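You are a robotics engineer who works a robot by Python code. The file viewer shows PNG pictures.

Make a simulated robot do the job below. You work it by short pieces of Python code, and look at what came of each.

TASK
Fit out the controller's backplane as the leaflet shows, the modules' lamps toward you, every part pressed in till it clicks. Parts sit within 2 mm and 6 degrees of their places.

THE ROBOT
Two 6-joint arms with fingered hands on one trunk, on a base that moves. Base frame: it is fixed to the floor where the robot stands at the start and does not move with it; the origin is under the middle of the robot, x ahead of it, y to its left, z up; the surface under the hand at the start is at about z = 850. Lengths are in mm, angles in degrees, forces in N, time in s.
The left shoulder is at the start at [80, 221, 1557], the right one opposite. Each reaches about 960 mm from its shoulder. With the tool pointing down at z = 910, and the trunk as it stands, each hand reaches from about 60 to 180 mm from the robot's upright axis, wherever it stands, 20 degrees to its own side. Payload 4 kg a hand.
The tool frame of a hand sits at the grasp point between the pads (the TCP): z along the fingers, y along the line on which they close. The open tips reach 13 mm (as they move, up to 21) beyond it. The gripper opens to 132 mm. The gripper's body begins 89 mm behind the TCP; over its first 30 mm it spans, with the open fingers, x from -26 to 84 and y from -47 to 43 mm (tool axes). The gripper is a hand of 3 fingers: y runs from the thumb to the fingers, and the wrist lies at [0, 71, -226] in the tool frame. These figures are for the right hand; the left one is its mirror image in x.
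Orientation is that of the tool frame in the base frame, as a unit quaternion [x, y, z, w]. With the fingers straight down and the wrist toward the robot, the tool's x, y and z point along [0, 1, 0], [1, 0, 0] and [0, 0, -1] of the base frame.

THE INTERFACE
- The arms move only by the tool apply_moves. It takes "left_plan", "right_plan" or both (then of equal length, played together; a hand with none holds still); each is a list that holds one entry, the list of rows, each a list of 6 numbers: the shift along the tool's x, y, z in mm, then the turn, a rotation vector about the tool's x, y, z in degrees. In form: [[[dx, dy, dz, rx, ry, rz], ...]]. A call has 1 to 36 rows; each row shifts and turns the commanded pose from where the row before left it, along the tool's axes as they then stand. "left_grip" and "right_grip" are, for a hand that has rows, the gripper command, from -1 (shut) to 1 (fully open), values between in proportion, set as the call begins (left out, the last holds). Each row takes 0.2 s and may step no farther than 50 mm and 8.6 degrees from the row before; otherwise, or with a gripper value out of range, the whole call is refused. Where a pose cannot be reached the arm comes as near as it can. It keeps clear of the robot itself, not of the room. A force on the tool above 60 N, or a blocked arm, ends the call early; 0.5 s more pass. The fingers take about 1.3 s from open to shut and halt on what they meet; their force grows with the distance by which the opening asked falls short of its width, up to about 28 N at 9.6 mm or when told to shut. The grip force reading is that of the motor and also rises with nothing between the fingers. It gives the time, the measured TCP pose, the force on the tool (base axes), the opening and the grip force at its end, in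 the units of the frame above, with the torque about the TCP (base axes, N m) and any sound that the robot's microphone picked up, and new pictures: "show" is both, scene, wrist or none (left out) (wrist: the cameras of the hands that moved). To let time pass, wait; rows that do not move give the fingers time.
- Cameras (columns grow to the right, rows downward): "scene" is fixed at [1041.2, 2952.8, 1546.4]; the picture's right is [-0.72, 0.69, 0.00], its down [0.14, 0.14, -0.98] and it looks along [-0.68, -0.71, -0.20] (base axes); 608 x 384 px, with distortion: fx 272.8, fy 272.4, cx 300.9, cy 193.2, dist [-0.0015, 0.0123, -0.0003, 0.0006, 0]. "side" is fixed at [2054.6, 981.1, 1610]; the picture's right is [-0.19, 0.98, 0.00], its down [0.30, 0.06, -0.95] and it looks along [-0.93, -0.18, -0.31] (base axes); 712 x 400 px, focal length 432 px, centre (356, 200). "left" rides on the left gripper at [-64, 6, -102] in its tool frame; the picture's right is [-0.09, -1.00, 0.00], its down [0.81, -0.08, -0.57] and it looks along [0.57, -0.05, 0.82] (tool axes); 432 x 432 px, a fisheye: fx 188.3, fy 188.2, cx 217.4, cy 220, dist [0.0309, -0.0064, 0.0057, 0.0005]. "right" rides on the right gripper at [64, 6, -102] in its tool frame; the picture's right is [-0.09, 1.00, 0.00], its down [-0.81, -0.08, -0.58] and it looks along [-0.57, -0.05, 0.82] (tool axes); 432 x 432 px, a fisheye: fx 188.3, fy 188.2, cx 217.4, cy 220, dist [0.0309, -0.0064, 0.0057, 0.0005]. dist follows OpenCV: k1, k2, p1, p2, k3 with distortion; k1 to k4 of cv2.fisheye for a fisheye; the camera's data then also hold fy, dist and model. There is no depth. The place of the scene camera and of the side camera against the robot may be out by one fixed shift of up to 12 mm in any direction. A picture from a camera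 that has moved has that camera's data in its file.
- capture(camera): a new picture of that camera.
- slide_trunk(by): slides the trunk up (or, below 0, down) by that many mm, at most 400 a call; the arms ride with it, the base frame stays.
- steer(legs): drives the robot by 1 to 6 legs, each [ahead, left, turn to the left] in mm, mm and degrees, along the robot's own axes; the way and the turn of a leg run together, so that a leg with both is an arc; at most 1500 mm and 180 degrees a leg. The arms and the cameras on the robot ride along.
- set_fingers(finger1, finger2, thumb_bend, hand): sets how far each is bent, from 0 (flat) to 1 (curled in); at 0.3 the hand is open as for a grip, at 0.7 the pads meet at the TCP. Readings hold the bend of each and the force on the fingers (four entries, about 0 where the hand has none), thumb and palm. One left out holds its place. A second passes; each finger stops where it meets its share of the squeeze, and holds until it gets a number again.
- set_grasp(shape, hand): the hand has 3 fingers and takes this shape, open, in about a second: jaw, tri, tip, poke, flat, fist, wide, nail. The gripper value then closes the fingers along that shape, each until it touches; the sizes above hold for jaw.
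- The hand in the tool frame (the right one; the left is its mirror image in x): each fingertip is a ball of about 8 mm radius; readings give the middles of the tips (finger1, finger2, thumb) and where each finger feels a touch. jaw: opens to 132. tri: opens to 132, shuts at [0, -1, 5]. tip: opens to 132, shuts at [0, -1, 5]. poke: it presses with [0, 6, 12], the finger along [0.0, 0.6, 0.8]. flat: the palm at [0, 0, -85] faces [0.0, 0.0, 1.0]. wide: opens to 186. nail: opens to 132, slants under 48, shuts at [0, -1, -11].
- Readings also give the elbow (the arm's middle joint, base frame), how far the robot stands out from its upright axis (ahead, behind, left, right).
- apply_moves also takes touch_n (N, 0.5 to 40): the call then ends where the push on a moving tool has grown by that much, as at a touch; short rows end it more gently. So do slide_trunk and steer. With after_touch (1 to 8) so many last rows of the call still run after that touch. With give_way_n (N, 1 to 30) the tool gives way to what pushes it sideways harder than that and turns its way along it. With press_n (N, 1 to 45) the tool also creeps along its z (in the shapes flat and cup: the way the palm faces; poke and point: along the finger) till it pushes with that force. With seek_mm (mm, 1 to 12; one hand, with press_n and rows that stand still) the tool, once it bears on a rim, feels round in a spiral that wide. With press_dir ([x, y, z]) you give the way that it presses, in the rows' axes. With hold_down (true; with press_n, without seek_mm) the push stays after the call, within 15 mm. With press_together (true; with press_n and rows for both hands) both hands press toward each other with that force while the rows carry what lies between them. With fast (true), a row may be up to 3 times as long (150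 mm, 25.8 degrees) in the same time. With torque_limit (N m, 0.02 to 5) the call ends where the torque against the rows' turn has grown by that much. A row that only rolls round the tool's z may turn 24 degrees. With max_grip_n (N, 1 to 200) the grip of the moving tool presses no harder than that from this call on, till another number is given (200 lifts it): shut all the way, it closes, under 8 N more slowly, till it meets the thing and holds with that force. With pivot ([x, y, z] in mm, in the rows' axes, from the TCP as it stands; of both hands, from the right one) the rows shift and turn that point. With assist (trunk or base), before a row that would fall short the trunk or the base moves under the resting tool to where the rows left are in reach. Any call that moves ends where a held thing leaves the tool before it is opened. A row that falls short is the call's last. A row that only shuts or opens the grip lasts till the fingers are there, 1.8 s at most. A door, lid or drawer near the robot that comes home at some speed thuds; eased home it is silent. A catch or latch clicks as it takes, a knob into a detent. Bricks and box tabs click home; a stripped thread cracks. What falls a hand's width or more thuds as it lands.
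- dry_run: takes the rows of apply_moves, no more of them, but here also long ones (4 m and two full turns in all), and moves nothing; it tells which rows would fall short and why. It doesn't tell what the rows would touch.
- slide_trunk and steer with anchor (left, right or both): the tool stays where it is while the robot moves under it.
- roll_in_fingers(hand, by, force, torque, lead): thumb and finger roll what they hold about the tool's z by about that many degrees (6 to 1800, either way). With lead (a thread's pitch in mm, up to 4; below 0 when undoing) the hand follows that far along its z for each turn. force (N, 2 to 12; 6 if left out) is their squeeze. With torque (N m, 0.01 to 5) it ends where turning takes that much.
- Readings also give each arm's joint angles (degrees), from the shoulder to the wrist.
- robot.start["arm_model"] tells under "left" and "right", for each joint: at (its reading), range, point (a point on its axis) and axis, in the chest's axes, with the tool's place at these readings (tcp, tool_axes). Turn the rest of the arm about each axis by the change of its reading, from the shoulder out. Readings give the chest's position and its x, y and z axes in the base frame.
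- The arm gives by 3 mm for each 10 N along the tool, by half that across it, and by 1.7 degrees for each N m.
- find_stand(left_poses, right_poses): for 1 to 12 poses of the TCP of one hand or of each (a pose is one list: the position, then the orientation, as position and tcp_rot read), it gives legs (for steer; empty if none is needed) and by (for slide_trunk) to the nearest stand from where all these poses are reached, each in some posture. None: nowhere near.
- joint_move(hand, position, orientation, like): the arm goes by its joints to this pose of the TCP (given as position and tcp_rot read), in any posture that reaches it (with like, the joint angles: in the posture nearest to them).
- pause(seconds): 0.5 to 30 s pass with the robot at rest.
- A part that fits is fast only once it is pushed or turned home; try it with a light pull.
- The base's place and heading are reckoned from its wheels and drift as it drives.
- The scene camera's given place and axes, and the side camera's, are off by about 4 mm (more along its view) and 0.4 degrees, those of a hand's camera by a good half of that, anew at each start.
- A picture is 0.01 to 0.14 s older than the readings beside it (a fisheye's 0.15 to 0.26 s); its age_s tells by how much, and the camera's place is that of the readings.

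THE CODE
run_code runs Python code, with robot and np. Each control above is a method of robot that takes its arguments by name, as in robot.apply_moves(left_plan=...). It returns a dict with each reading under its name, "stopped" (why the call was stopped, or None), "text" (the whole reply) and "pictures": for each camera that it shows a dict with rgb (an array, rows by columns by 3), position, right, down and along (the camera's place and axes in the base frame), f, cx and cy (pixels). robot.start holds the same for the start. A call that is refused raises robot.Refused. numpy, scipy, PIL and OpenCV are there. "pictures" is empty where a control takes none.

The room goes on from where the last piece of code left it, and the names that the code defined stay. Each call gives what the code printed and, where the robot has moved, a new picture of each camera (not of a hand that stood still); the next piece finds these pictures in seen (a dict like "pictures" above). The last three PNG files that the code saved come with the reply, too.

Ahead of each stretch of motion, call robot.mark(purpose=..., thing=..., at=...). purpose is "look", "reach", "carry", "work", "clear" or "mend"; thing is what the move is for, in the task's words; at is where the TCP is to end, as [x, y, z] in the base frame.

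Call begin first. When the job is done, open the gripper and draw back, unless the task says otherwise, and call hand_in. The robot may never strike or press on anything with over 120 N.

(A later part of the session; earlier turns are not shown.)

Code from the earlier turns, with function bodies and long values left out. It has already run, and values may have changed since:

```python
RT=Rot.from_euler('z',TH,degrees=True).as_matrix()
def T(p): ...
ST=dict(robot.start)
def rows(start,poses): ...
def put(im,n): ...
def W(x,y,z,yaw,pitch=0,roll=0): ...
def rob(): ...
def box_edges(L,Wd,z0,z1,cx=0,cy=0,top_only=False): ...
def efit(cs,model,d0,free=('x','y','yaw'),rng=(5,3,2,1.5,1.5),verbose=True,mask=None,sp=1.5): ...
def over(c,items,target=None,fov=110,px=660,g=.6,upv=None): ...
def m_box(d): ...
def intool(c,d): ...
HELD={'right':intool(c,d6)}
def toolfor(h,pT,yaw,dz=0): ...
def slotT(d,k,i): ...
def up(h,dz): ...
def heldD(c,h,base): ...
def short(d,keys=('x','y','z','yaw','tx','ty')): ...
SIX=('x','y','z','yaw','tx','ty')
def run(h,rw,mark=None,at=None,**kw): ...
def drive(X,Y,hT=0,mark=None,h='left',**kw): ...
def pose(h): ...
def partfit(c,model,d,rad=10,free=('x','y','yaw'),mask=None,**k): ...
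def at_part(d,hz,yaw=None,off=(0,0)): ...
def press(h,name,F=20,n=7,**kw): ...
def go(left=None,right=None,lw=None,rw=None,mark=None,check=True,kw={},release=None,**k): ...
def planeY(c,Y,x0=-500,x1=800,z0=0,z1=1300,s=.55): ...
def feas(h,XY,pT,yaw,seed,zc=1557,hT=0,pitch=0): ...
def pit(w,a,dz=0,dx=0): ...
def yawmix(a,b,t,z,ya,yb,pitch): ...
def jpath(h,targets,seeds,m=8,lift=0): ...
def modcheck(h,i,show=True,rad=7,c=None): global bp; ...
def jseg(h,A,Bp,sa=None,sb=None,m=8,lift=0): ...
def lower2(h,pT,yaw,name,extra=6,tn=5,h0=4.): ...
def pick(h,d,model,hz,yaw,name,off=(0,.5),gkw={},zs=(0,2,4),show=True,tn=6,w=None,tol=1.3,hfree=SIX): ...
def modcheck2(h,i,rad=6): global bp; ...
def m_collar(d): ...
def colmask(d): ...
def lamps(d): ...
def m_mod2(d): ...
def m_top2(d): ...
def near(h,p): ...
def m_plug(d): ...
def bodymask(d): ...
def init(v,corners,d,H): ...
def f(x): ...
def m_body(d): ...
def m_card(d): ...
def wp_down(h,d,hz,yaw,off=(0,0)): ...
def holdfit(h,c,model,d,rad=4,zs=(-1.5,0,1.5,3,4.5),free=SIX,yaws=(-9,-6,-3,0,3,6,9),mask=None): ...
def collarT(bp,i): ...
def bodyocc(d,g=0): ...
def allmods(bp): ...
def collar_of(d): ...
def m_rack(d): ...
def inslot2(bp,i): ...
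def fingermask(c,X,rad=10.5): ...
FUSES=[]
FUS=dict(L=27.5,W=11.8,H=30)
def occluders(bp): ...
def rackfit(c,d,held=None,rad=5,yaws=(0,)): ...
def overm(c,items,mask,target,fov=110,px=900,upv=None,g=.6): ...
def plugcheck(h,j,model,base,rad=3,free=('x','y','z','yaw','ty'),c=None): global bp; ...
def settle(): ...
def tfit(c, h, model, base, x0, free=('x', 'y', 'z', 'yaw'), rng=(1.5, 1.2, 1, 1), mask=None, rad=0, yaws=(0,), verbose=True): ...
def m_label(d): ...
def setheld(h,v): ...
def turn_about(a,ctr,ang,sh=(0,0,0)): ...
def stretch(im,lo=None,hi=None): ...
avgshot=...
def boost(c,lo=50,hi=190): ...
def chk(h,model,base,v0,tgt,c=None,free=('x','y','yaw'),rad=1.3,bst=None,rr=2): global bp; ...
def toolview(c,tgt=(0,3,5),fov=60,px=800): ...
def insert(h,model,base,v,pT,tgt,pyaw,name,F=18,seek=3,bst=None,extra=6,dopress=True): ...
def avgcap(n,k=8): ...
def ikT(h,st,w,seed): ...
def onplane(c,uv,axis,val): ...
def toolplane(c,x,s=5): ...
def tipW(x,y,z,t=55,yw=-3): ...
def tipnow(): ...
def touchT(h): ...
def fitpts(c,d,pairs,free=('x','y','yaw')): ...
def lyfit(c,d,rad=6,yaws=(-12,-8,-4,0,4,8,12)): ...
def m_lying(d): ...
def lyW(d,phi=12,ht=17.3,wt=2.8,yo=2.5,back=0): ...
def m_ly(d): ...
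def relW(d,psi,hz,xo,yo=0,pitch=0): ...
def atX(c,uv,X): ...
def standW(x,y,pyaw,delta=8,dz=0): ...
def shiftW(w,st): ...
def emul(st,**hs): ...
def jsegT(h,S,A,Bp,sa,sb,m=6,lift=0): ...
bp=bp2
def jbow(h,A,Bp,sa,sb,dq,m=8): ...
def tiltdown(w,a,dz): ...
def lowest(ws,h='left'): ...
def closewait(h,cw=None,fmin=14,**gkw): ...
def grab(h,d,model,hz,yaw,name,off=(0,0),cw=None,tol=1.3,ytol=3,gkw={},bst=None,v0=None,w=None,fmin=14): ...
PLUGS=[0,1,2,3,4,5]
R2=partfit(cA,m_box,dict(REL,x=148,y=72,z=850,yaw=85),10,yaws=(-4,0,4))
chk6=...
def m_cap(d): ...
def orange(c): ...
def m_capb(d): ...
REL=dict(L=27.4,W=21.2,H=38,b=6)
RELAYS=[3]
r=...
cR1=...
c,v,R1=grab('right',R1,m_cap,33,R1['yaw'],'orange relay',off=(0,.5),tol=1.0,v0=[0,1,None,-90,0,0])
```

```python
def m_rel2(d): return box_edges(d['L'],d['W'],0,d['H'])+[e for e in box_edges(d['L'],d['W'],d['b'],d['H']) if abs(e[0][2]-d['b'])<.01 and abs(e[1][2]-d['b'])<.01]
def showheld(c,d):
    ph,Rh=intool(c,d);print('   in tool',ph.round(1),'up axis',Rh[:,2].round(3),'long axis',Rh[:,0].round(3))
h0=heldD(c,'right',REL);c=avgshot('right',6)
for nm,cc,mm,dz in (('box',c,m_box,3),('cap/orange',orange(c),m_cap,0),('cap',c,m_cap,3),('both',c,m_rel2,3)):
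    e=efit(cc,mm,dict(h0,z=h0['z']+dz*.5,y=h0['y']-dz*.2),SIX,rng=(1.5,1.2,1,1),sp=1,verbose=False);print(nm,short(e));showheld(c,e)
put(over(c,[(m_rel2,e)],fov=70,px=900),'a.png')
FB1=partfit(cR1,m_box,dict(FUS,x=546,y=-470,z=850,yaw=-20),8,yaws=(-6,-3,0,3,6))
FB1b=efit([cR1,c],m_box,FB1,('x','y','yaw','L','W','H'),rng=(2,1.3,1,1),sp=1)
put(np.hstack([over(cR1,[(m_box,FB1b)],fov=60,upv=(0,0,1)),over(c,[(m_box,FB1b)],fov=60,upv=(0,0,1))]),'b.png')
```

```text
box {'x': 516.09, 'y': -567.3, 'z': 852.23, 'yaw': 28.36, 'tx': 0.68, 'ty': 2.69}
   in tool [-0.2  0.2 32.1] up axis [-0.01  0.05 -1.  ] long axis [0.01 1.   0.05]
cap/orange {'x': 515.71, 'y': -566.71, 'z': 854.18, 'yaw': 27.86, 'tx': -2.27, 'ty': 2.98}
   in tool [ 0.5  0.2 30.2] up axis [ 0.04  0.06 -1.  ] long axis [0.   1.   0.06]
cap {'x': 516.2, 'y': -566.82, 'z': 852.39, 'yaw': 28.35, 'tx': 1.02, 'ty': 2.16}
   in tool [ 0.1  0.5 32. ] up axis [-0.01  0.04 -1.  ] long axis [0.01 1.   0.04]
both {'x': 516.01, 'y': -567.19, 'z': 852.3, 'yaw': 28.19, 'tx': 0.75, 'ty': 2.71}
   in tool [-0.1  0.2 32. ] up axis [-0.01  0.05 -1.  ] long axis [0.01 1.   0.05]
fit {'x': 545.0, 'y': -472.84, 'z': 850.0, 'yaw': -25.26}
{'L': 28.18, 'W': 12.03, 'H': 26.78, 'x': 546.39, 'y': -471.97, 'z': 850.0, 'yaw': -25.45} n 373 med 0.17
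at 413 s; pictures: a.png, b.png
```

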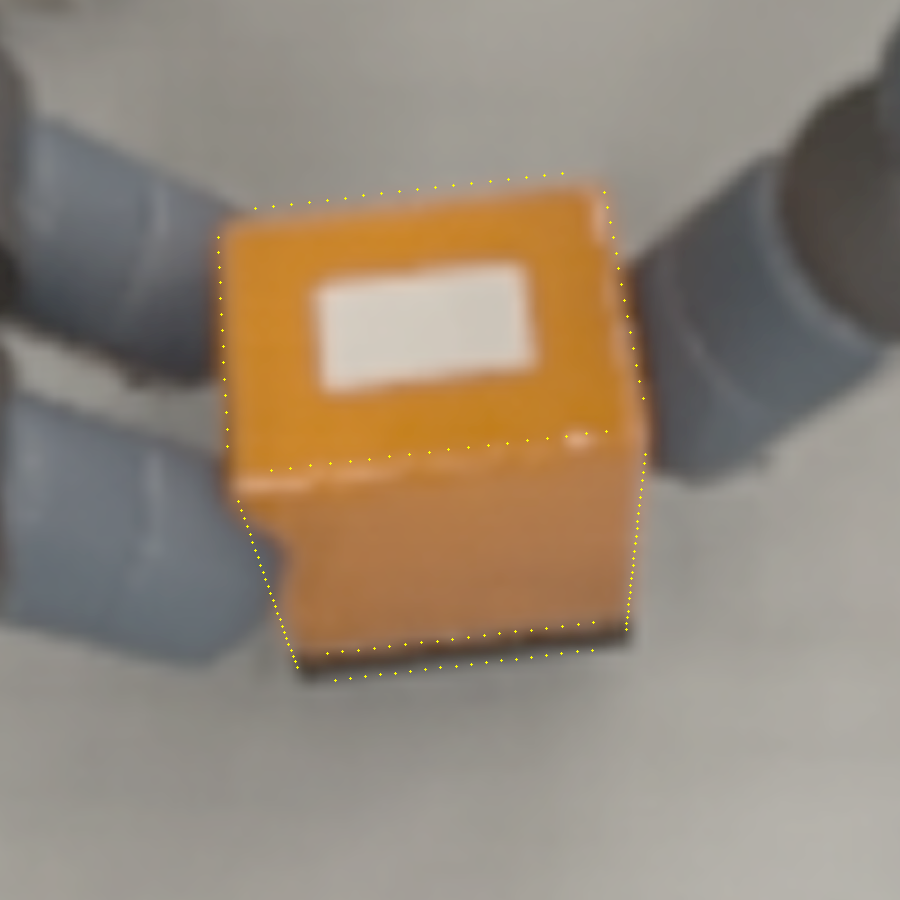

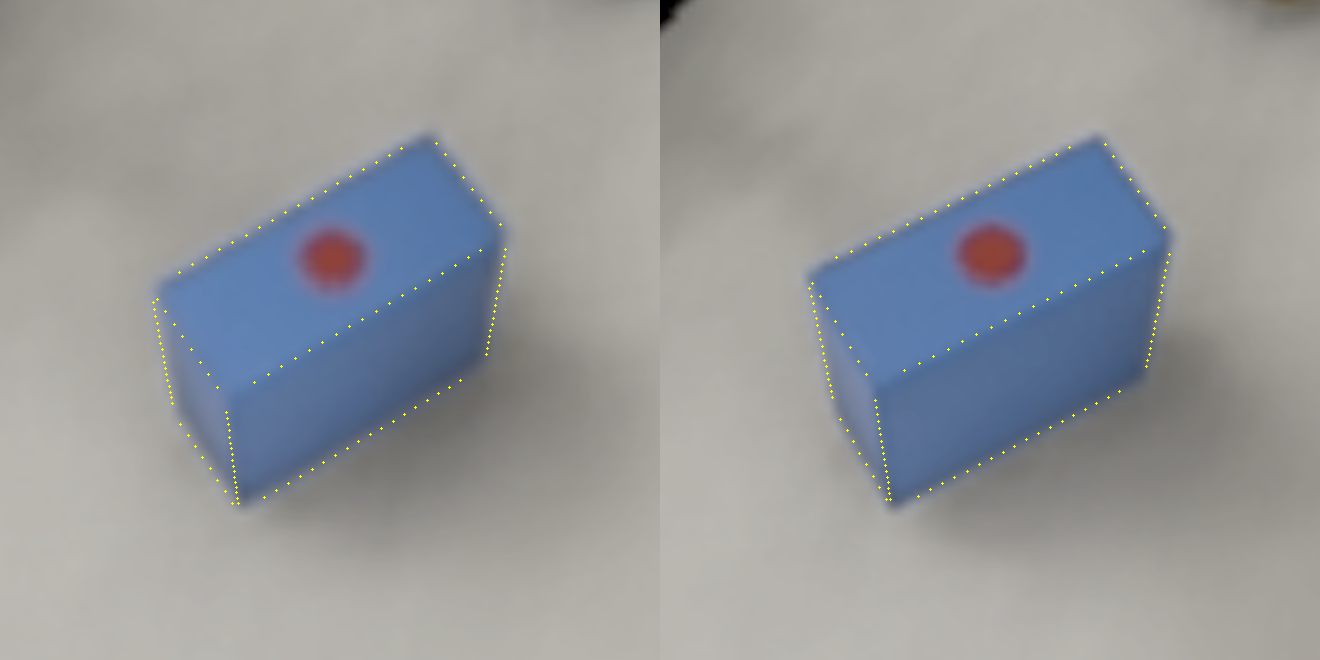

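```python
FUS=dict(L=27.8,W=11.9,H=26.8);FB1=dict(FB1b,**FUS)
def setheld2(h,p,upv,longv):
    u=np.array(upv,float);u/=np.linalg.norm(u);a=np.array(longv,float);a-=u*(a@u);a/=np.linalg.norm(a);HELD[h]=(np.array(p,float),np.column_stack([a,np.cross(u,a),u]))
setheld2('right',[.1,.3,31.5],[.005,.05,-1],[.005,1,.05])
s2=slotT(bp,'r',2);tR=toolfor('right',s2,bp['yaw']+180,12);print(T(tR[0]),T(tR[1][:,1]))
Rw=[pit(up('right',28),3),W(450,-560,965,66,10),W(340,-500,998,112,3),W(235,-425,992,158),(tR[0]+[0,0,38],tR[1]),tR]
r=go(right=Rw,mark=('carry','orange relay'))
if r:
    settle();settle();print(ST['right_fingertips'],ST['right_finger forces'])
    c,hd,pT=chk6('right',m_cap,REL,lambda b:slotT(b,'r',2),rr=3,free=('x','y','yaw'),fov=90)
```

```text
[ 212.57 -393.88  914.38] [-1.    0.02  0.05]
t 418.1 stopped None
left T [196.15 -70.18 970.7 ] yaw -95.1 z [ 0.01 -0.   -1.  ] F [0.2 1.1 0.3] tq [0.01 0.   0.04] w 46.3 g 0.0
right T [ 210.28 -392.84  911.5 ] yaw 179.1 z [-0.05 -0.01 -1.  ] F [-0.18 -1.24 -0.4 ] tq [ 0.   -0.01 -0.01] w 24.4 g 27.7
[[11.9, 20.0, 4.1], [-12.3, 20.3, 4.8], [-0.1, -17.6, 2.5]] [13.0, 13.7, 0.0, 0.0, 26.8, 0.0]
held {'x': 208.58, 'y': -393.44, 'z': 880.34, 'yaw': 180.29, 'tx': 0.11, 'ty': 0.02} [ 0.55  0.16 31.5 ]
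rack {'x': 296.9, 'y': -440.66, 'z': 875.07, 'yaw': -1.05}
to go [ 2.15 -0.65 -8.97] dyaw -1.3340017969647988
at 419 s; pictures: scene, right, side, a.png
```

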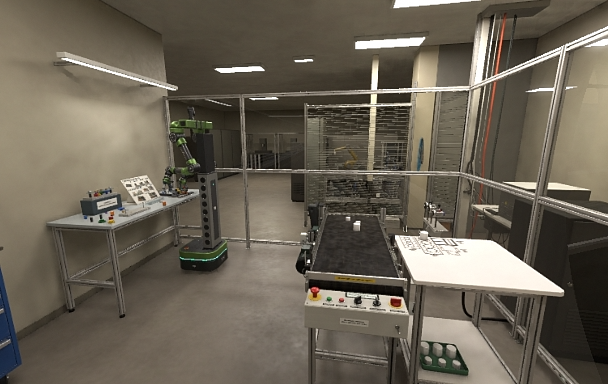

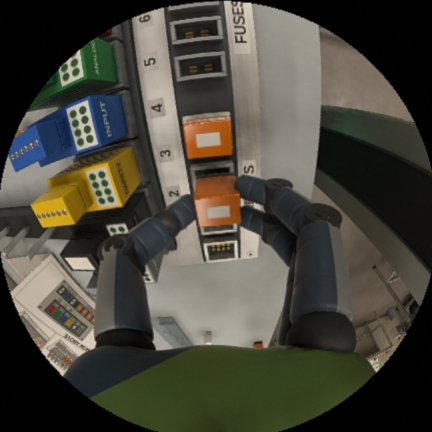

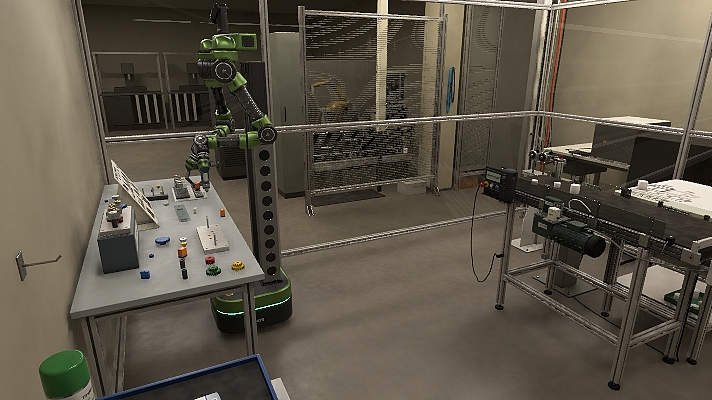

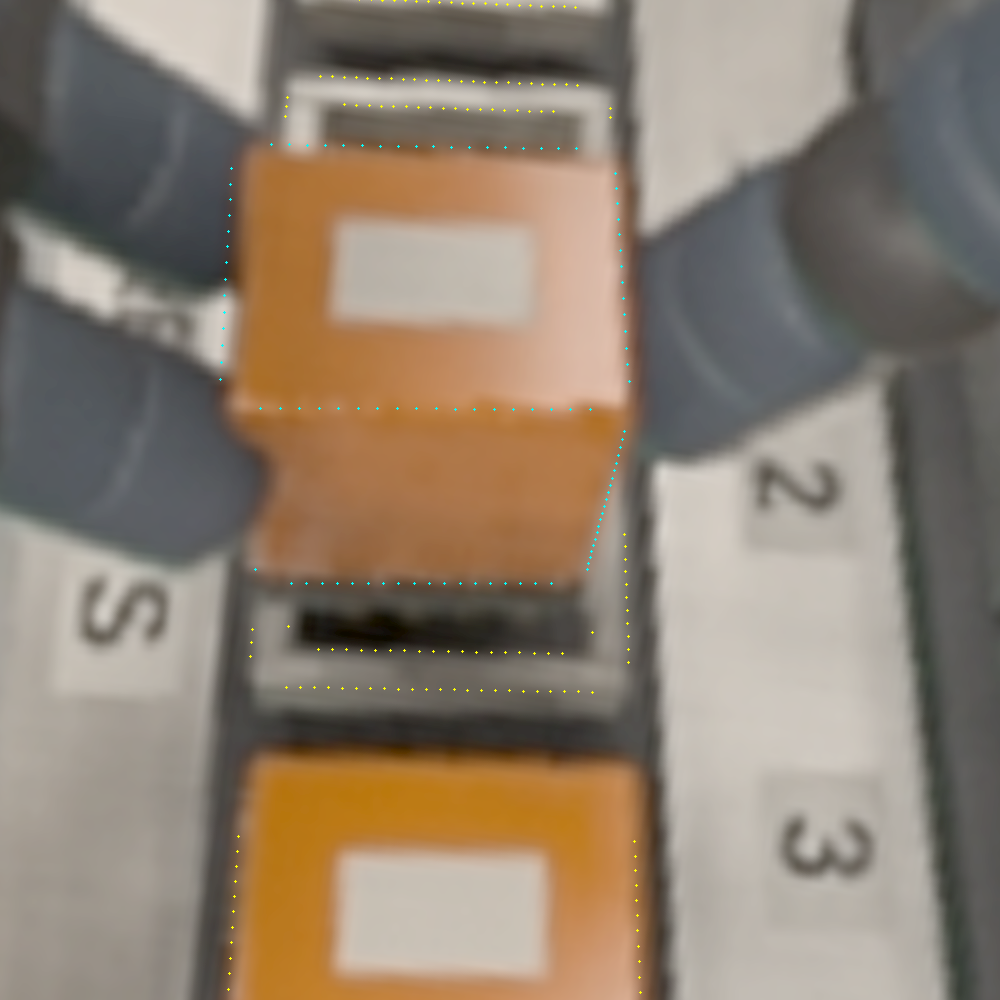

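```python
def occluders(bp):
    o=[]
    for j in range(6):
        d=inslot2(bp,j);o+=[dict(d,L=d['L']-1.5,W=d['W']-1.5,H=d['H']-.7),colmask(d)]
    for k in PLUGS:
        q=collarT(bp,k);o.append(dict(x=q[0],y=q[1],z=q[2]-1,yaw=bp['yaw'],L=34,W=20,H=18))
    for k in RELAYS:
        q=slotT(bp,'r',k);o.append(dict(x=q[0],y=q[1],z=q[2]+1,yaw=bp['yaw'],L=REL['L']+4,W=REL['W']+4,H=29))
    for k in FUSES:
        q=slotT(bp,'f',k);o.append(dict(x=q[0],y=q[1],z=q[2]+1,yaw=bp['yaw'],L=FUS['L']+3,W=FUS['W']+3,H=19))
    return o
def insert6(h,model,base,pT,tgt,pyaw,name,F=22,seek=3,bst=None,extra=6,fov=80,inmin=1.5):
    r=lower2(h,pT,bp['yaw']+pyaw,name,extra=extra,tn=4,h0=3)
    settle();c,hd,pT=chk6(h,model,base,tgt,rr=2,free=('x','y','yaw'),fov=fov,bst=bst)
    e=pT-[hd['x'],hd['y'],hd['z']];dy=(bp['yaw']-hd['yaw']+90)%180-90
    if np.hypot(*e[:2])>4.5 or abs(e[2])>8: return c,hd,pT,None
    if e[2]>inmin and np.hypot(*e[:2])<1.6:
        r=press(h,name,F=F,n=7)
    else:
        if np.hypot(*e[:2])>1.0 or abs(dy)>1.5:
            tg=toolfor(h,[pT[0],pT[1],hd['z']],bp['yaw']+pyaw,0)
            run(h,rows(pose(h),[tg])+[[0.]*6],mark=('carry',name),at=tg[0])
        r=press(h,name,F=F,n=6,seek_mm=seek)
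    print(ST[h+'_fingertips'],ST[h+'_finger forces'])
    c,hd,pT=chk6(h,model,base,tgt,rr=2,free=('x','y','yaw'),fov=fov,bst=bst)
    return c,hd,pT,r
c,hd,pT=chk6('right',m_cap,REL,lambda b:slotT(b,'r',2),c,rr=2,free=('x','y','yaw'),fov=90)
c,hd,pT,r=insert6('right',m_cap,REL,pT+[-.5,0,0],lambda b:slotT(b,'r',2),180.5,'orange relay')
```

```text
held {'x': 208.6, 'y': -393.38, 'z': 880.34, 'yaw': -179.94, 'tx': 0.11, 'ty': 0.02} [ 0.5   0.14 31.49]
rack {'x': 296.9, 'y': -440.66, 'z': 875.07, 'yaw': -1.04}
to go [ 2.13 -0.7  -8.97] dyaw -1.1085425101553028
t 420.9 stopped stopped in row 6 (right hand): the force on the tool changed by as much as was asked; the commanded pose now lies on the row's line, as far along as the tool got
left T [196.09 -70.26 970.6 ] yaw -95.1 z [ 0.01 -0.   -1.  ] F [-0.5  0.5 -0.3] tq [-0.01  0.01 -0.01] w 46.3 g 0.1
right T [ 214.28 -394.84  904.4 ] yaw 178.5 z [-0.05 -0.01 -1.  ] F [-0.48 -1.14  2.4 ] tq [-0.02  0.04  0.01] w 24.5 g 28.3
  >> stopped in row 6 (right hand): the force on the tool changed by as much as was asked; the commanded pose now lies on the row's line, as far along as the tool got
went down 7.4 of gap 9.0
held {'x': 212.24, 'y': -395.65, 'z': 872.71, 'yaw': 179.37, 'tx': 0.2, 'ty': 0.05} [ 0.32 -0.7  31.45]
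rack {'x': 296.55, 'y': -440.88, 'z': 875.12, 'yaw': -1.04}
to go [-1.86  1.34 -1.29] dyaw -0.40885352874732916
t 421.9 stopped None
left T [196.21 -70.1  970.6 ] yaw -95.1 z [ 0.01 -0.   -1.  ] F [-0.36 -0.48 -0.8 ] tq [-0.03 -0.02 -0.05] w 46.3 g 0.0
right T [ 211.8  -394.48  903.2 ] yaw 178.6 z [-0.05 -0.   -1.  ] F [1.78 0.54 0.  ] tq [-0.01 -0.04 -0.03] w 24.5 g 27.9
t 429.3 stopped stopped in row 6 (right hand): it sank and bears again, or is held from two sides; the commanded pose is now the measured one
left T [196.43 -70.14 970.7 ] yaw -95.1 z [ 0.01 -0.   -1.  ] F [0.9 0.2 0.7] tq [0. 0. 0.] w 46.3 g 0.1
right T [ 216.3  -392.98  893.5 ] yaw 177.5 z [-0.13 -0.02 -0.99] F [-1.16  1.12  2.  ] tq [-0.06 -0.01 -0.12] w 26.8 g 28.1
  >> the right tool went since the first touch: [1.9, -1.9, -7.7]
  >> heard: snap
  >> stopped in row 6 (right hand): it sank and bears again, or is held from two sides; the commanded pose is now the measured one
sank 9.7 [0.42, -1.49, 8.38]
[[11.9, 23.0, 4.9], [-12.4, 17.3, 4.4], [0.6, -14.9, 0.3]] [16.2, 14.4, 0.1, 0.0, 26.8, 0.0]
held {'x': 209.89, 'y': -393.78, 'z': 862.17, 'yaw': 184.39, 'tx': 1.26, 'ty': -4.71} [-0.52  1.43 31.71]
rack {'x': 297.66, 'y': -440.85, 'z': 875.07, 'yaw': -1.09}
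to go [ 1.64 -0.42  9.2 ] dyaw -5.487417895931486
at 429 s; pictures: scene, right, side, a.png
```

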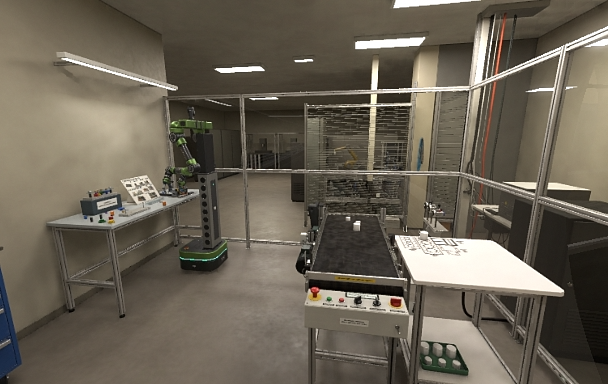

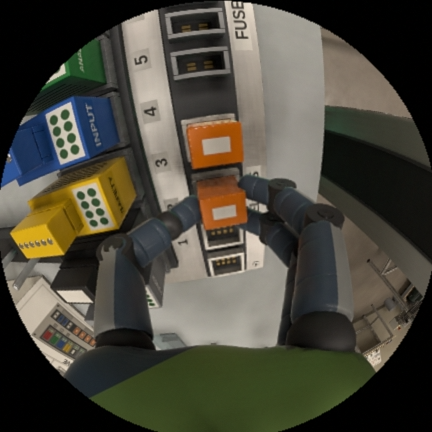

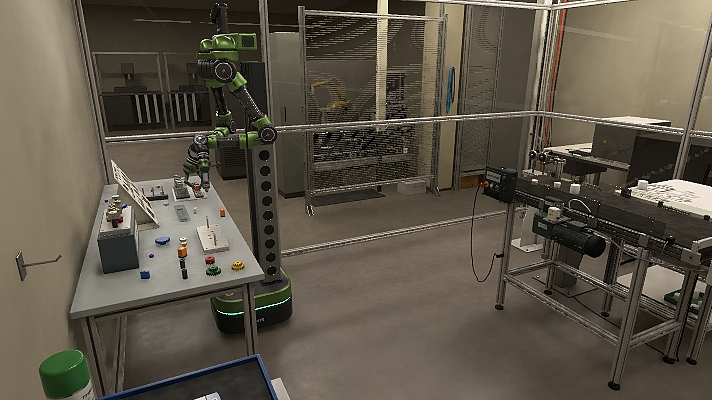

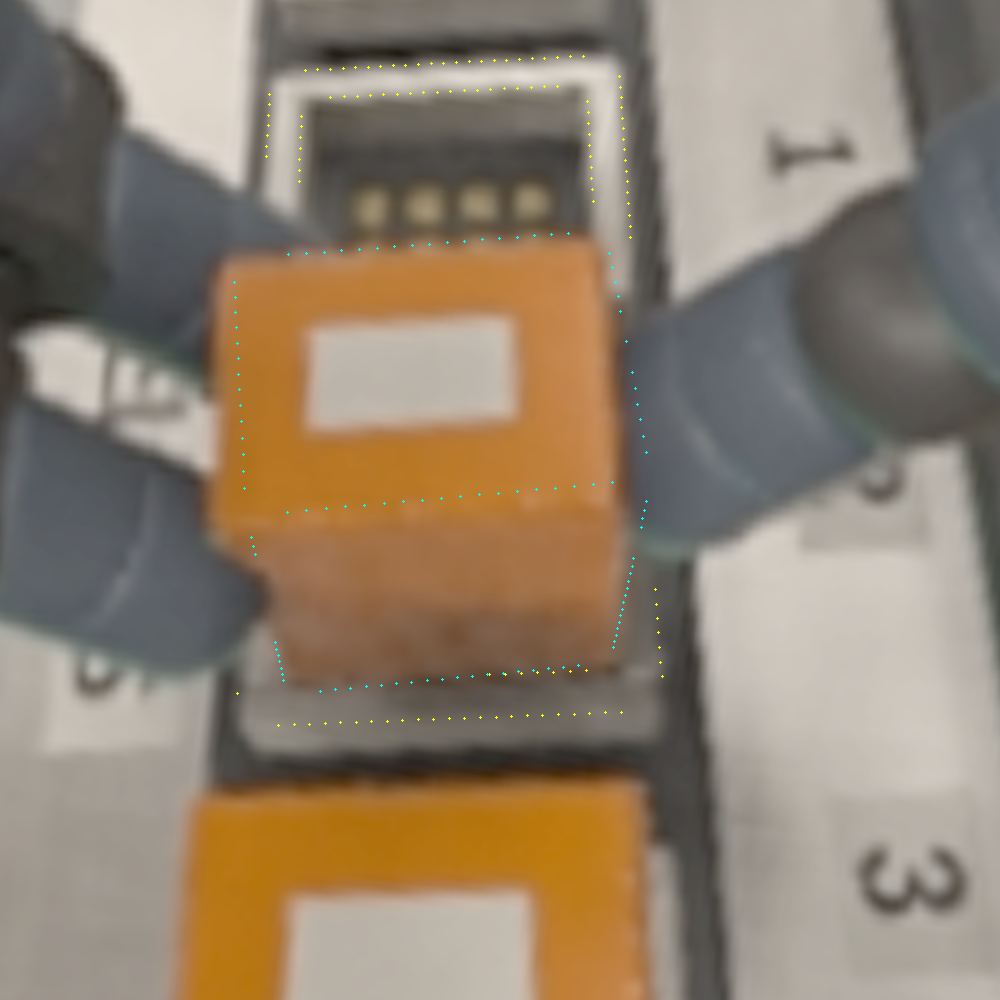

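```python
RELAYS=[2,3]
st=(-80,-190);s1=slotT(bp,'r',1);tL=at_part(R2,33,R2['yaw']-180,(0,0))
ws=[(tL[0]+[0,0,60],tL[1]),tL,(tL[0]+[0,0,70],tL[1]),W(200,-200,960,-150),W(s1[0],s1[1],940,-181),W(s1[0]-6,s1[1]-8,890,-181)]
for rx_,ry_,yw in [(320,-330,95),(300,-380,95),(280,-420,90)]:
    pk=W(st[0]+rx_,st[1]+ry_,1010,yw);print(rx_,ry_,emul(st,left=ws,right=[W(st[0]+300,st[1]-220,1000,125),pk]))
```

```text
320 -330 every row is in reach
300 -380 every row is in reach
280 -420 right hand would fall short: row 2, 3, 4, 5, 6 (row 2: the arm would meet the robot's body; short by 72.0 mm and 12.0 degrees; another posture of the arm reaches the last pose; with assist the robot looks for a place from which the rows are in reach)
at 429 s; pictures: scene, side
```

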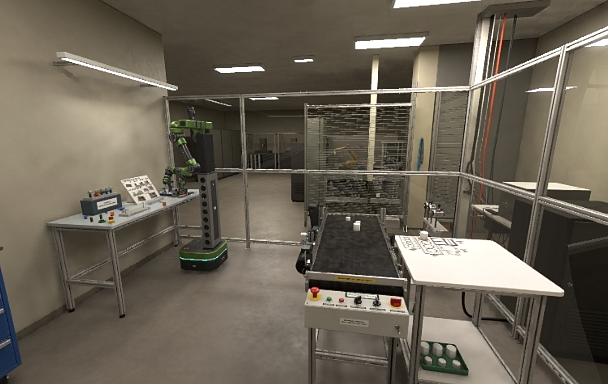

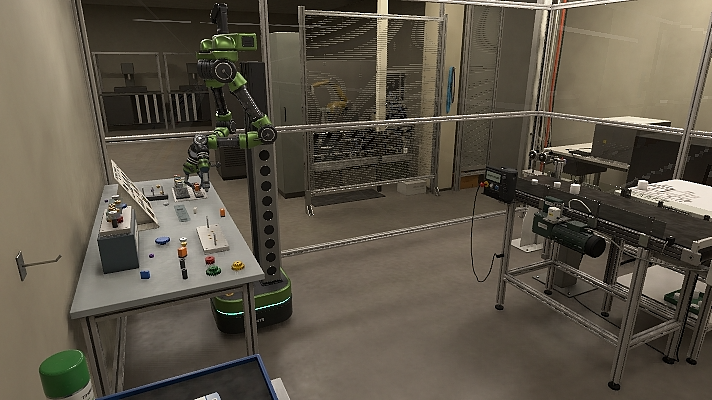

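```python
t=T(pose('right')[0])
r=go(right=[W(t[0]-1.5,t[1],t[2]+20,178,-4),W(t[0]-2,t[1],t[2]+45,176,0)],rw=39,release='right',mark=('clear','orange relay'),step=14)
r=go(right=[W(245,-440,990,150),W(300,-570,1015,112),W(284,-688,1020,92)],rw=44,mark=('clear','orange relay'))
if r:
    r=drive(-80,-195,0,mark=('reach','orange relay'))
    settle();cl=avgshot('left',3);cr=avgshot('right',3)
    bp2,mk=rackfit(cr,bp,None,rad=10,yaws=(-1,0,1))
    R2=partfit(cl,m_cap,dict(R2,**REL),10,yaws=(-4,0,4));print(intool(cl,R2)[0])
    put(over(cl,[(m_cap,R2)],fov=100,px=700),'a.png')
    put(overm(cr,[(m_rack,bp2)],mk,[250,-450,874],fov=330,px=1000),'b.png')
```

```text
t 432.0 stopped None
left T [196.17 -70.32 970.8 ] yaw -95.1 z [ 0.01 -0.   -1.  ] F [-0.46  0.22 -0.6 ] tq [-0.    0.01 -0.02] w 46.3 g 0.0
right T [ 214.42 -393.32  939.  ] yaw 176.1 z [-0.  0. -1.] F [-0.38  0.66 -0.3 ] tq [-0.   -0.02  0.  ] w 38.8 g 0.0
t 435.8 stopped None
left T [196.31 -70.3  970.7 ] yaw -95.1 z [ 0.01 -0.   -1.  ] F [ 0.  -0.5 -0.4] tq [ 0.    0.   -0.03] w 46.3 g 0.0
right T [ 281.2  -686.18 1021.7 ] yaw 92.2 z [ 0. -0. -1.] F [0.52 0.36 0.7 ] tq [-0.    0.01 -0.03] w 43.8 g 0.1
t 438.1 stopped None
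left T [149.82  62.88 971.  ] yaw -95.7 z [ 0.01 -0.   -1.  ] F [ 0.16  0.38 -1.  ] tq [ 0.02 -0.03  0.02] w 46.3 g 0.0
right T [ 231.44 -553.54 1021.7 ] yaw 91.6 z [ 0. -0. -1.] F [ 0.06 -0.42  0.2 ] tq [-0.    0.01 -0.01] w 43.8 g 0.0
robot [ -83.58 -194.36   -0.1 ]
rack {'x': 294.71, 'y': -439.94, 'z': 874.44, 'yaw': -1.0}
fit {'x': 146.36, 'y': 72.54, 'z': 850.0, 'yaw': 84.71}
[ -5.53  -9.58 120.45]
at 439 s; pictures: scene, right, left, side, a.png, b.png
```

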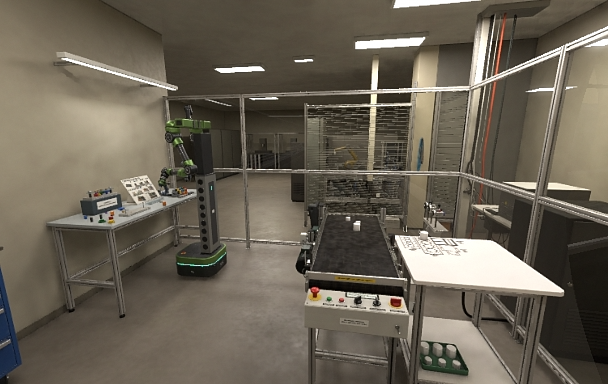

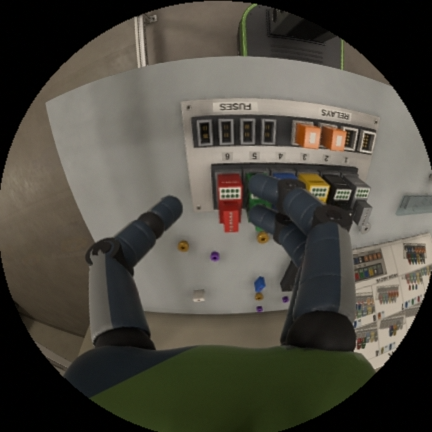

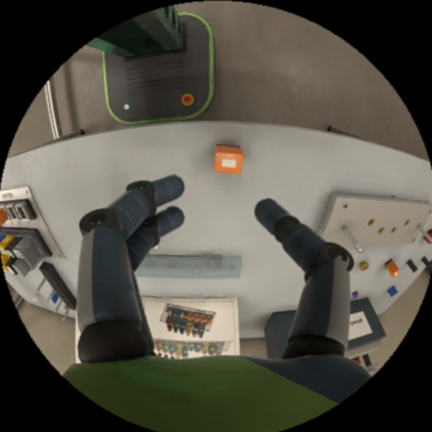

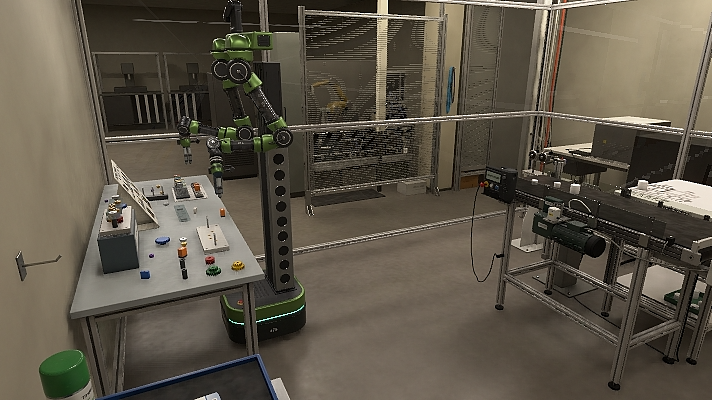

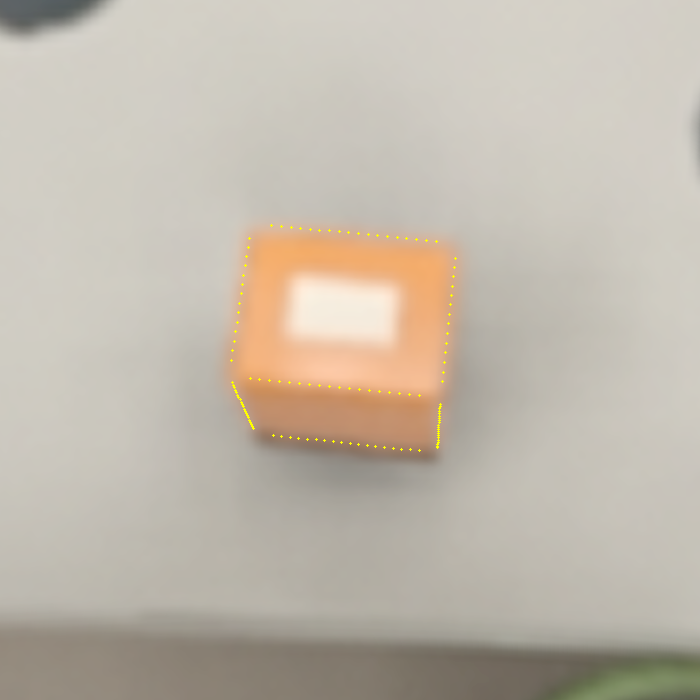

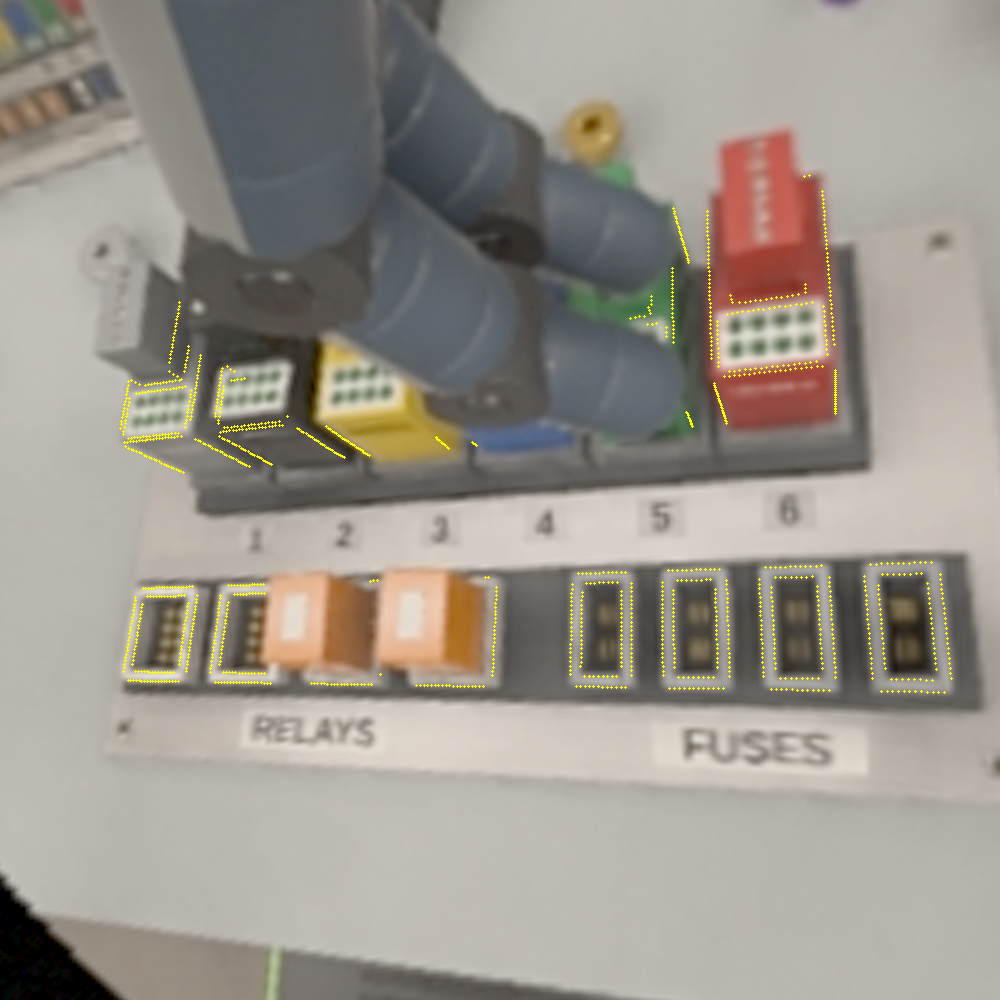

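```python
bp=bp2
tg=at_part(R2,33,R2['yaw']-180,(0,1))
r=go(left=[(tg[0]+[0,0,28],tg[1])],mark=('reach','orange relay'),step=22)
settle();cl=avgshot('left',3);R2=partfit(cl,m_box,R2,4,yaws=(-2,0,2))
c,v,R2=grab('left',R2,m_box,33,R2['yaw']-180,'orange relay',off=(0.2,1),tol=1.0,v0=[0,1,None,-90,0,0])
if c:
    h0=heldD(c,'left',REL);e=efit(c,m_rel2,h0,SIX,rng=(1.8,1.5,1.2,1,1),sp=1,verbose=False);print(short(e));showheld(c,e)
    put(over(c,[(m_rel2,e)],fov=70,px=800),'a.png')
```

```text
t 439.8 stopped None
left T [146.61  73.78 911.8 ] yaw -95.0 z [ 0.01 -0.   -1.  ] F [-0.04 -0.22 -0.1 ] tq [ 0.01 -0.01  0.  ] w 46.3 g 0.1
right T [ 231.31 -552.7  1022.2 ] yaw 91.6 z [ 0.   -0.01 -1.  ] F [ 0.08 -0.06 -0.2 ] tq [0.   0.   0.03] w 43.8 g 0.0
fit {'x': 145.89, 'y': 73.51, 'z': 850.0, 'yaw': 85.01}
t 442.1 stopped None
left T [145.05  74.7  883.  ] yaw -95.2 z [-0.01  0.01 -1.  ] F [ 0.   0.  -0.3] tq [-0.03  0.03  0.  ] w 46.3 g 0.1
right T [ 231.31 -552.7  1022.2 ] yaw 91.6 z [ 0.   -0.01 -1.  ] F [-0.78 -0.04 -0.3 ] tq [ 0.   -0.01  0.  ] w 43.8 g 0.1
fit {'x': 144.24, 'y': 73.53, 'z': 850.0, 'yaw': 84.59}
before closing [-0.04  1.39 33.2 ]
t 444.1 stopped None
left T [145.25  74.8  882.8 ] yaw -95.0 z [-0.01  0.01 -1.  ] F [0.44 0.42 1.1 ] tq [-0.01  0.01  0.  ] w 25.7 g 28.0
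right T [ 231.37 -552.62 1022.2 ] yaw 91.6 z [ 0.   -0.01 -1.  ] F [-0.1  0.2  0.1] tq [ 0.02 -0.03  0.  ] w 43.8 g 0.0
[[-12.4, 21.4, 5.0], [12.4, 20.0, 5.0], [-0.1, -18.4, 1.3]] [12.7, 12.4, 0.1, 0.1, 25.2, 0.0] [[-9.4, 15.5, 5.1], [11.3, 15.0, 5.0], [0.3, -12.1, 2.8]]
[[-11.7, 19.7, 4.5], [12.4, 20.0, 5.0], [-0.1, -18.4, 1.3]] [13.5, 12.7, 0.0, 0.1, 26.2, 0.0] [[-10.7, 14.9, 5.7], [11.9, 15.3, 5.3], [0.3, -13.3, 3.3]]
in tool [  0.97   1.12  31.2  -91.18   0.     0.  ] {}
{'x': 145.55, 'y': 74.94, 'z': 851.8, 'yaw': -95.05, 'tx': 0.85, 'ty': 2.39}
   in tool [ 1.2 -0.1 31.3] up axis [-0.02  0.04 -1.  ] long axis [-0.    1.    0.04]
at 445 s; pictures: scene, left, side, a.png
```

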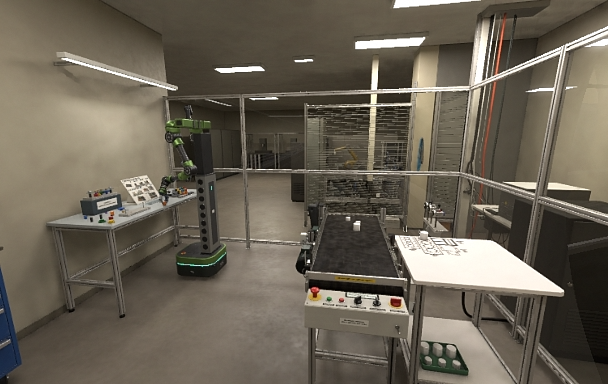

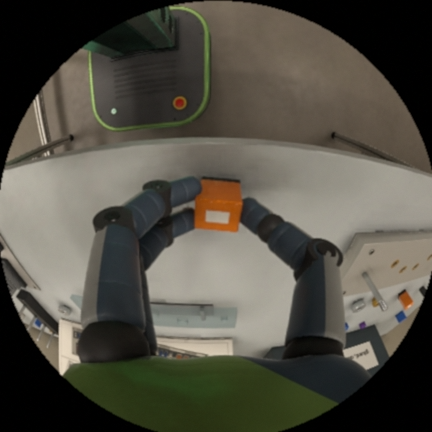

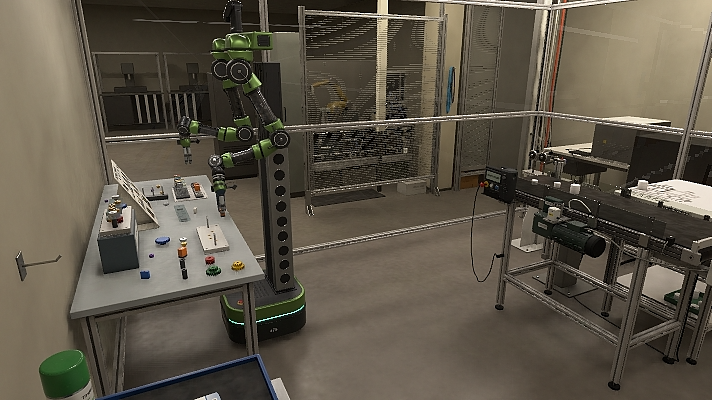

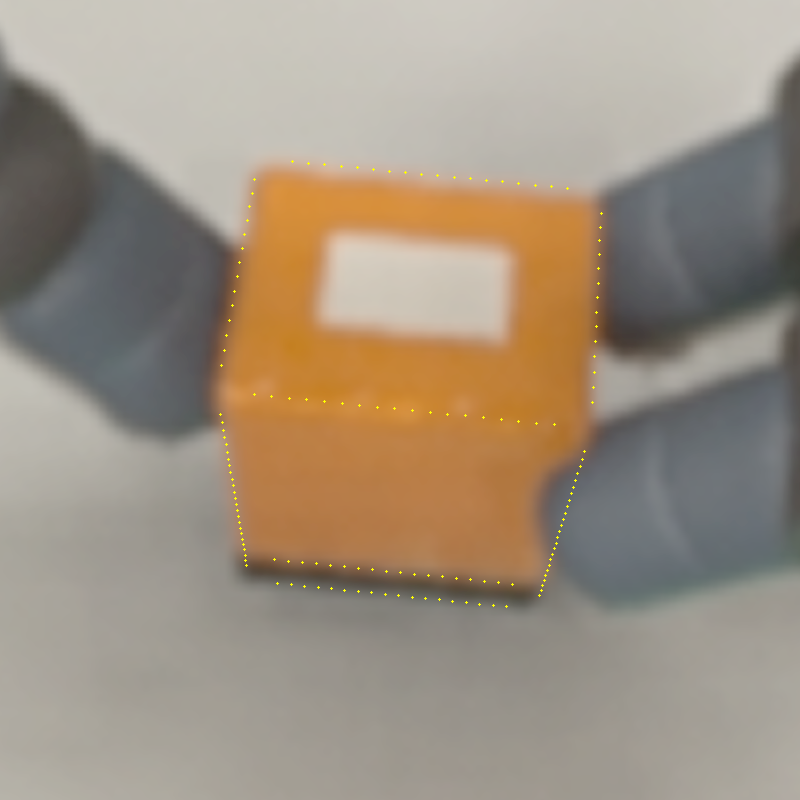

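```python
setheld2('left',[0.8,0,31.3],[-0.005,0.045,-1],[0,1,0.045])
print(ST['left_fingertips'],ST['left_finger forces'],T(pose('left')[0]),rob(),bp)
pT=slotT(bp,'r',1);print(pT)
tg=toolfor('left',pT,bp['yaw']-180,14)
def yawof(p): 
    R=RT.T@p[1];return np.degrees(np.arctan2(R[1,1],R[0,1]))
print(T(tg[0]),yawof(tg),yawof(pose('left')), yawof(W(0,0,0,-150)))
```

```text
[[-11.7, 19.7, 4.5], [12.4, 20.0, 5.0], [-0.1, -18.4, 1.3]] [13.5, 12.7, 0.0, 0.1, 26.2, 0.0] [144.66  74.77 883.15] [ -83.64 -194.44   -0.1 ] {'x': np.float64(294.7087929373449), 'y': np.float64(-439.93640741713557), 'z': np.float64(874.4372645073499), 'yaw': np.float64(-1.0019179181994107), 'p': 40, 'iL': 57, 'iW': 30.9, 'oL': 63.1, 'oW': 37.1, 'rx': -87, 'ry': 65, 'rp': 40, 'rz': -3.7, 'riL': np.float64(28.347982198738812), 'riW': np.float64(21.797144551144807), 'roL': np.float64(35.0099745265356), 'roW': np.float64(29.172211589404803), 'fy': -87, 'fp': 28, 'fz': -1.6, 'fiL': np.float64(28.31071373612436), 'fiW': np.float64(12.29929136914437), 'foL': np.float64(34.482308698964154), 'foW': np.float64(18.824770054905468), 'H': 0}
[ 209.21 -353.43  870.74]
[ 210.63 -352.81  916.01] 179.01096043841665 -94.96988500144555 -150.0
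at 445 s; pictures: none, as the robot has not moved
```

```python
t1=toolfor('left',pT,bp['yaw']-180,14)
t0=toolfor('left',pT,bp['yaw']-180,48)
r=go(left=[up('left',40),W(185,-150,960,-145),t0,t1],mark=('carry','orange relay'),blend=.6)
settle();print(ST['left_fingertips'],ST['left_finger forces'])
c,hd,pT=chk6('left',m_cap,REL,lambda b:slotT(b,'r',1),free=('x','y','yaw'))
```

```text
t 448.2 stopped None
left T [ 210.67 -352.42  915.5 ] yaw 178.8 z [-0.04  0.01 -1.  ] F [-0.12  0.34  0.4 ] tq [0.03 0.03 0.  ] w 25.7 g 28.0
right T [ 232.92 -553.4  1020.2 ] yaw 91.6 z [ 0. -0. -1.] F [-0.54 -0.22  1.3 ] tq [0.02 0.01 0.01] w 43.8 g 0.1
[[-11.7, 19.7, 4.5], [12.4, 20.0, 5.0], [-0.1, -18.4, 1.3]] [12.8, 13.2, 0.1, 0.1, 26.2, 0.0]
held {'x': 209.59, 'y': -354.38, 'z': 884.93, 'yaw': 177.61, 'tx': -0.06, 'ty': 0.17} [ 0.78 -0.58 31.28]
rack {'x': 294.44, 'y': -439.48, 'z': 876.16, 'yaw': -0.89}
to go [ -0.81   1.24 -12.46] dyaw 1.4940168557583036
at 449 s; pictures: scene, left, side, a.png
```

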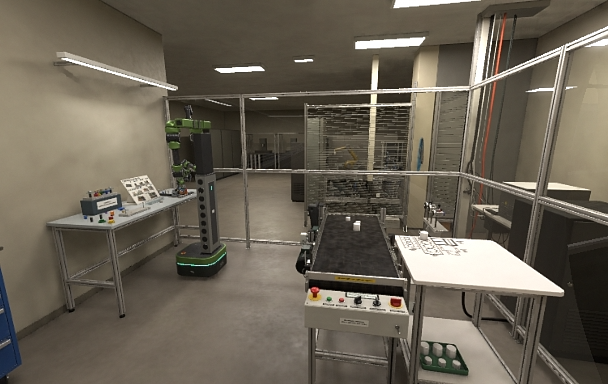

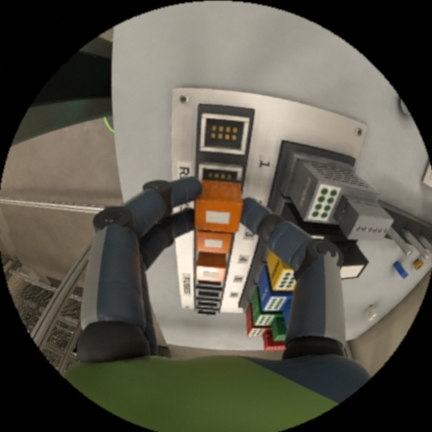

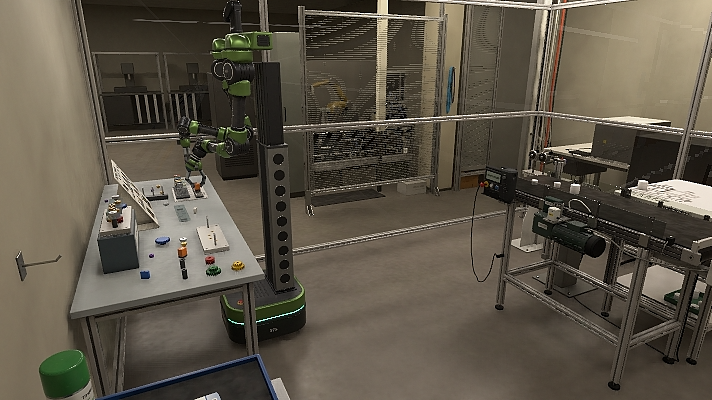

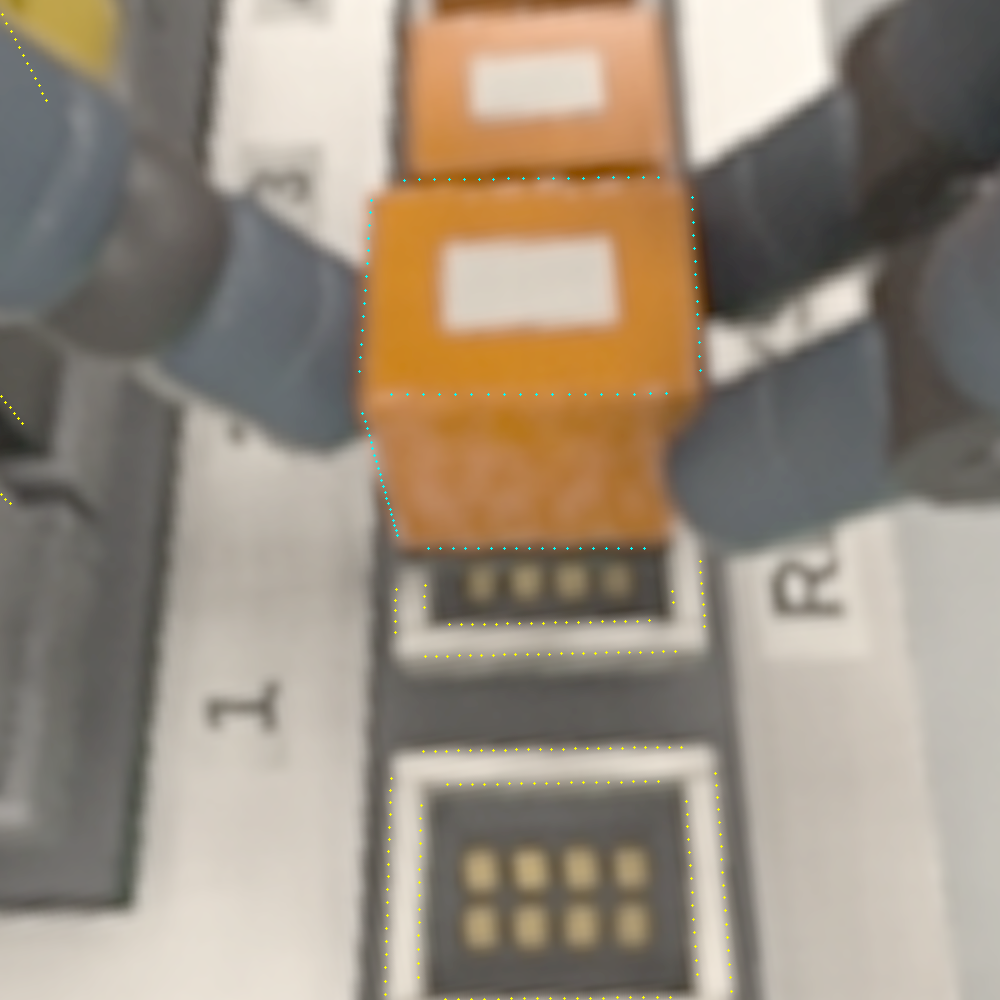

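```python
c,hd,pT,r=insert6('left',m_cap,REL,pT,lambda b:slotT(b,'r',1),-180,'orange relay')
```

```text
t 450.7 stopped stopped in row 7 (left hand): the force on the tool changed by as much as was asked; the commanded pose now lies on the row's line, as far along as the tool got
left T [ 209.99 -352.16  902.2 ] yaw -179.7 z [-0.04  0.01 -1.  ] F [-1.74 -0.32 -0.1 ] tq [ 0.01  0.02 -0.05] w 25.8 g 27.4
right T [ 232.76 -553.78 1020.  ] yaw 91.6 z [ 0. -0. -1.] F [-0.08  0.06  0.1 ] tq [-0.02 -0.02 -0.03] w 43.8 g 0.0
  >> stopped in row 7 (left hand): the force on the tool changed by as much as was asked; the commanded pose now lies on the row's line, as far along as the tool got
went down 14.0 of gap 12.5
held {'x': 209.51, 'y': -352.38, 'z': 871.74, 'yaw': 180.51, 'tx': -0.13, 'ty': 0.05} [ 0.73 -1.01 31.26]
rack {'x': 294.87, 'y': -438.97, 'z': 875.79, 'yaw': -0.87}
to go [-0.34 -0.27  0.34] dyaw -1.3792885554143481
t 456.8 stopped stopped in row 6 (left hand): it sank and bears again, or is held from two sides; the commanded pose is now the measured one
left T [ 210.43 -351.24  895.4 ] yaw 179.2 z [-0.05 -0.   -1.  ] F [-0.82  2.24  3.6 ] tq [ 0.01  0.07 -0.07] w 27.6 g 27.8
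right T [ 232.86 -553.48 1020.1 ] yaw 91.6 z [ 0. -0. -1.] F [-0.04  0.78  0.5 ] tq [ 0.   -0.01 -0.01] w 43.8 g 0.0
  >> the left tool went since the first touch: [0.4, -0.3, -7.4]
  >> heard: snap
  >> stopped in row 6 (left hand): it sank and bears again, or is held from two sides; the commanded pose is now the measured one
sank 7.6 [0.32, 0.32, 7.66]
[[-11.7, 19.6, 4.0], [12.0, 20.1, 3.9], [-0.6, -17.8, 2.5]] [14.5, 14.4, 0.0, 0.0, 27.6, 0.0]
held {'x': 208.59, 'y': -352.72, 'z': 863.53, 'yaw': 179.58, 'tx': 0.59, 'ty': -0.15} [ 1.32 -0.37 31.29]
rack {'x': 294.72, 'y': -438.58, 'z': 875.41, 'yaw': -0.81}
to go [0.33 0.36 8.18] dyaw -0.3888211118607501
at 457 s; pictures: scene, left, side, a.png
```

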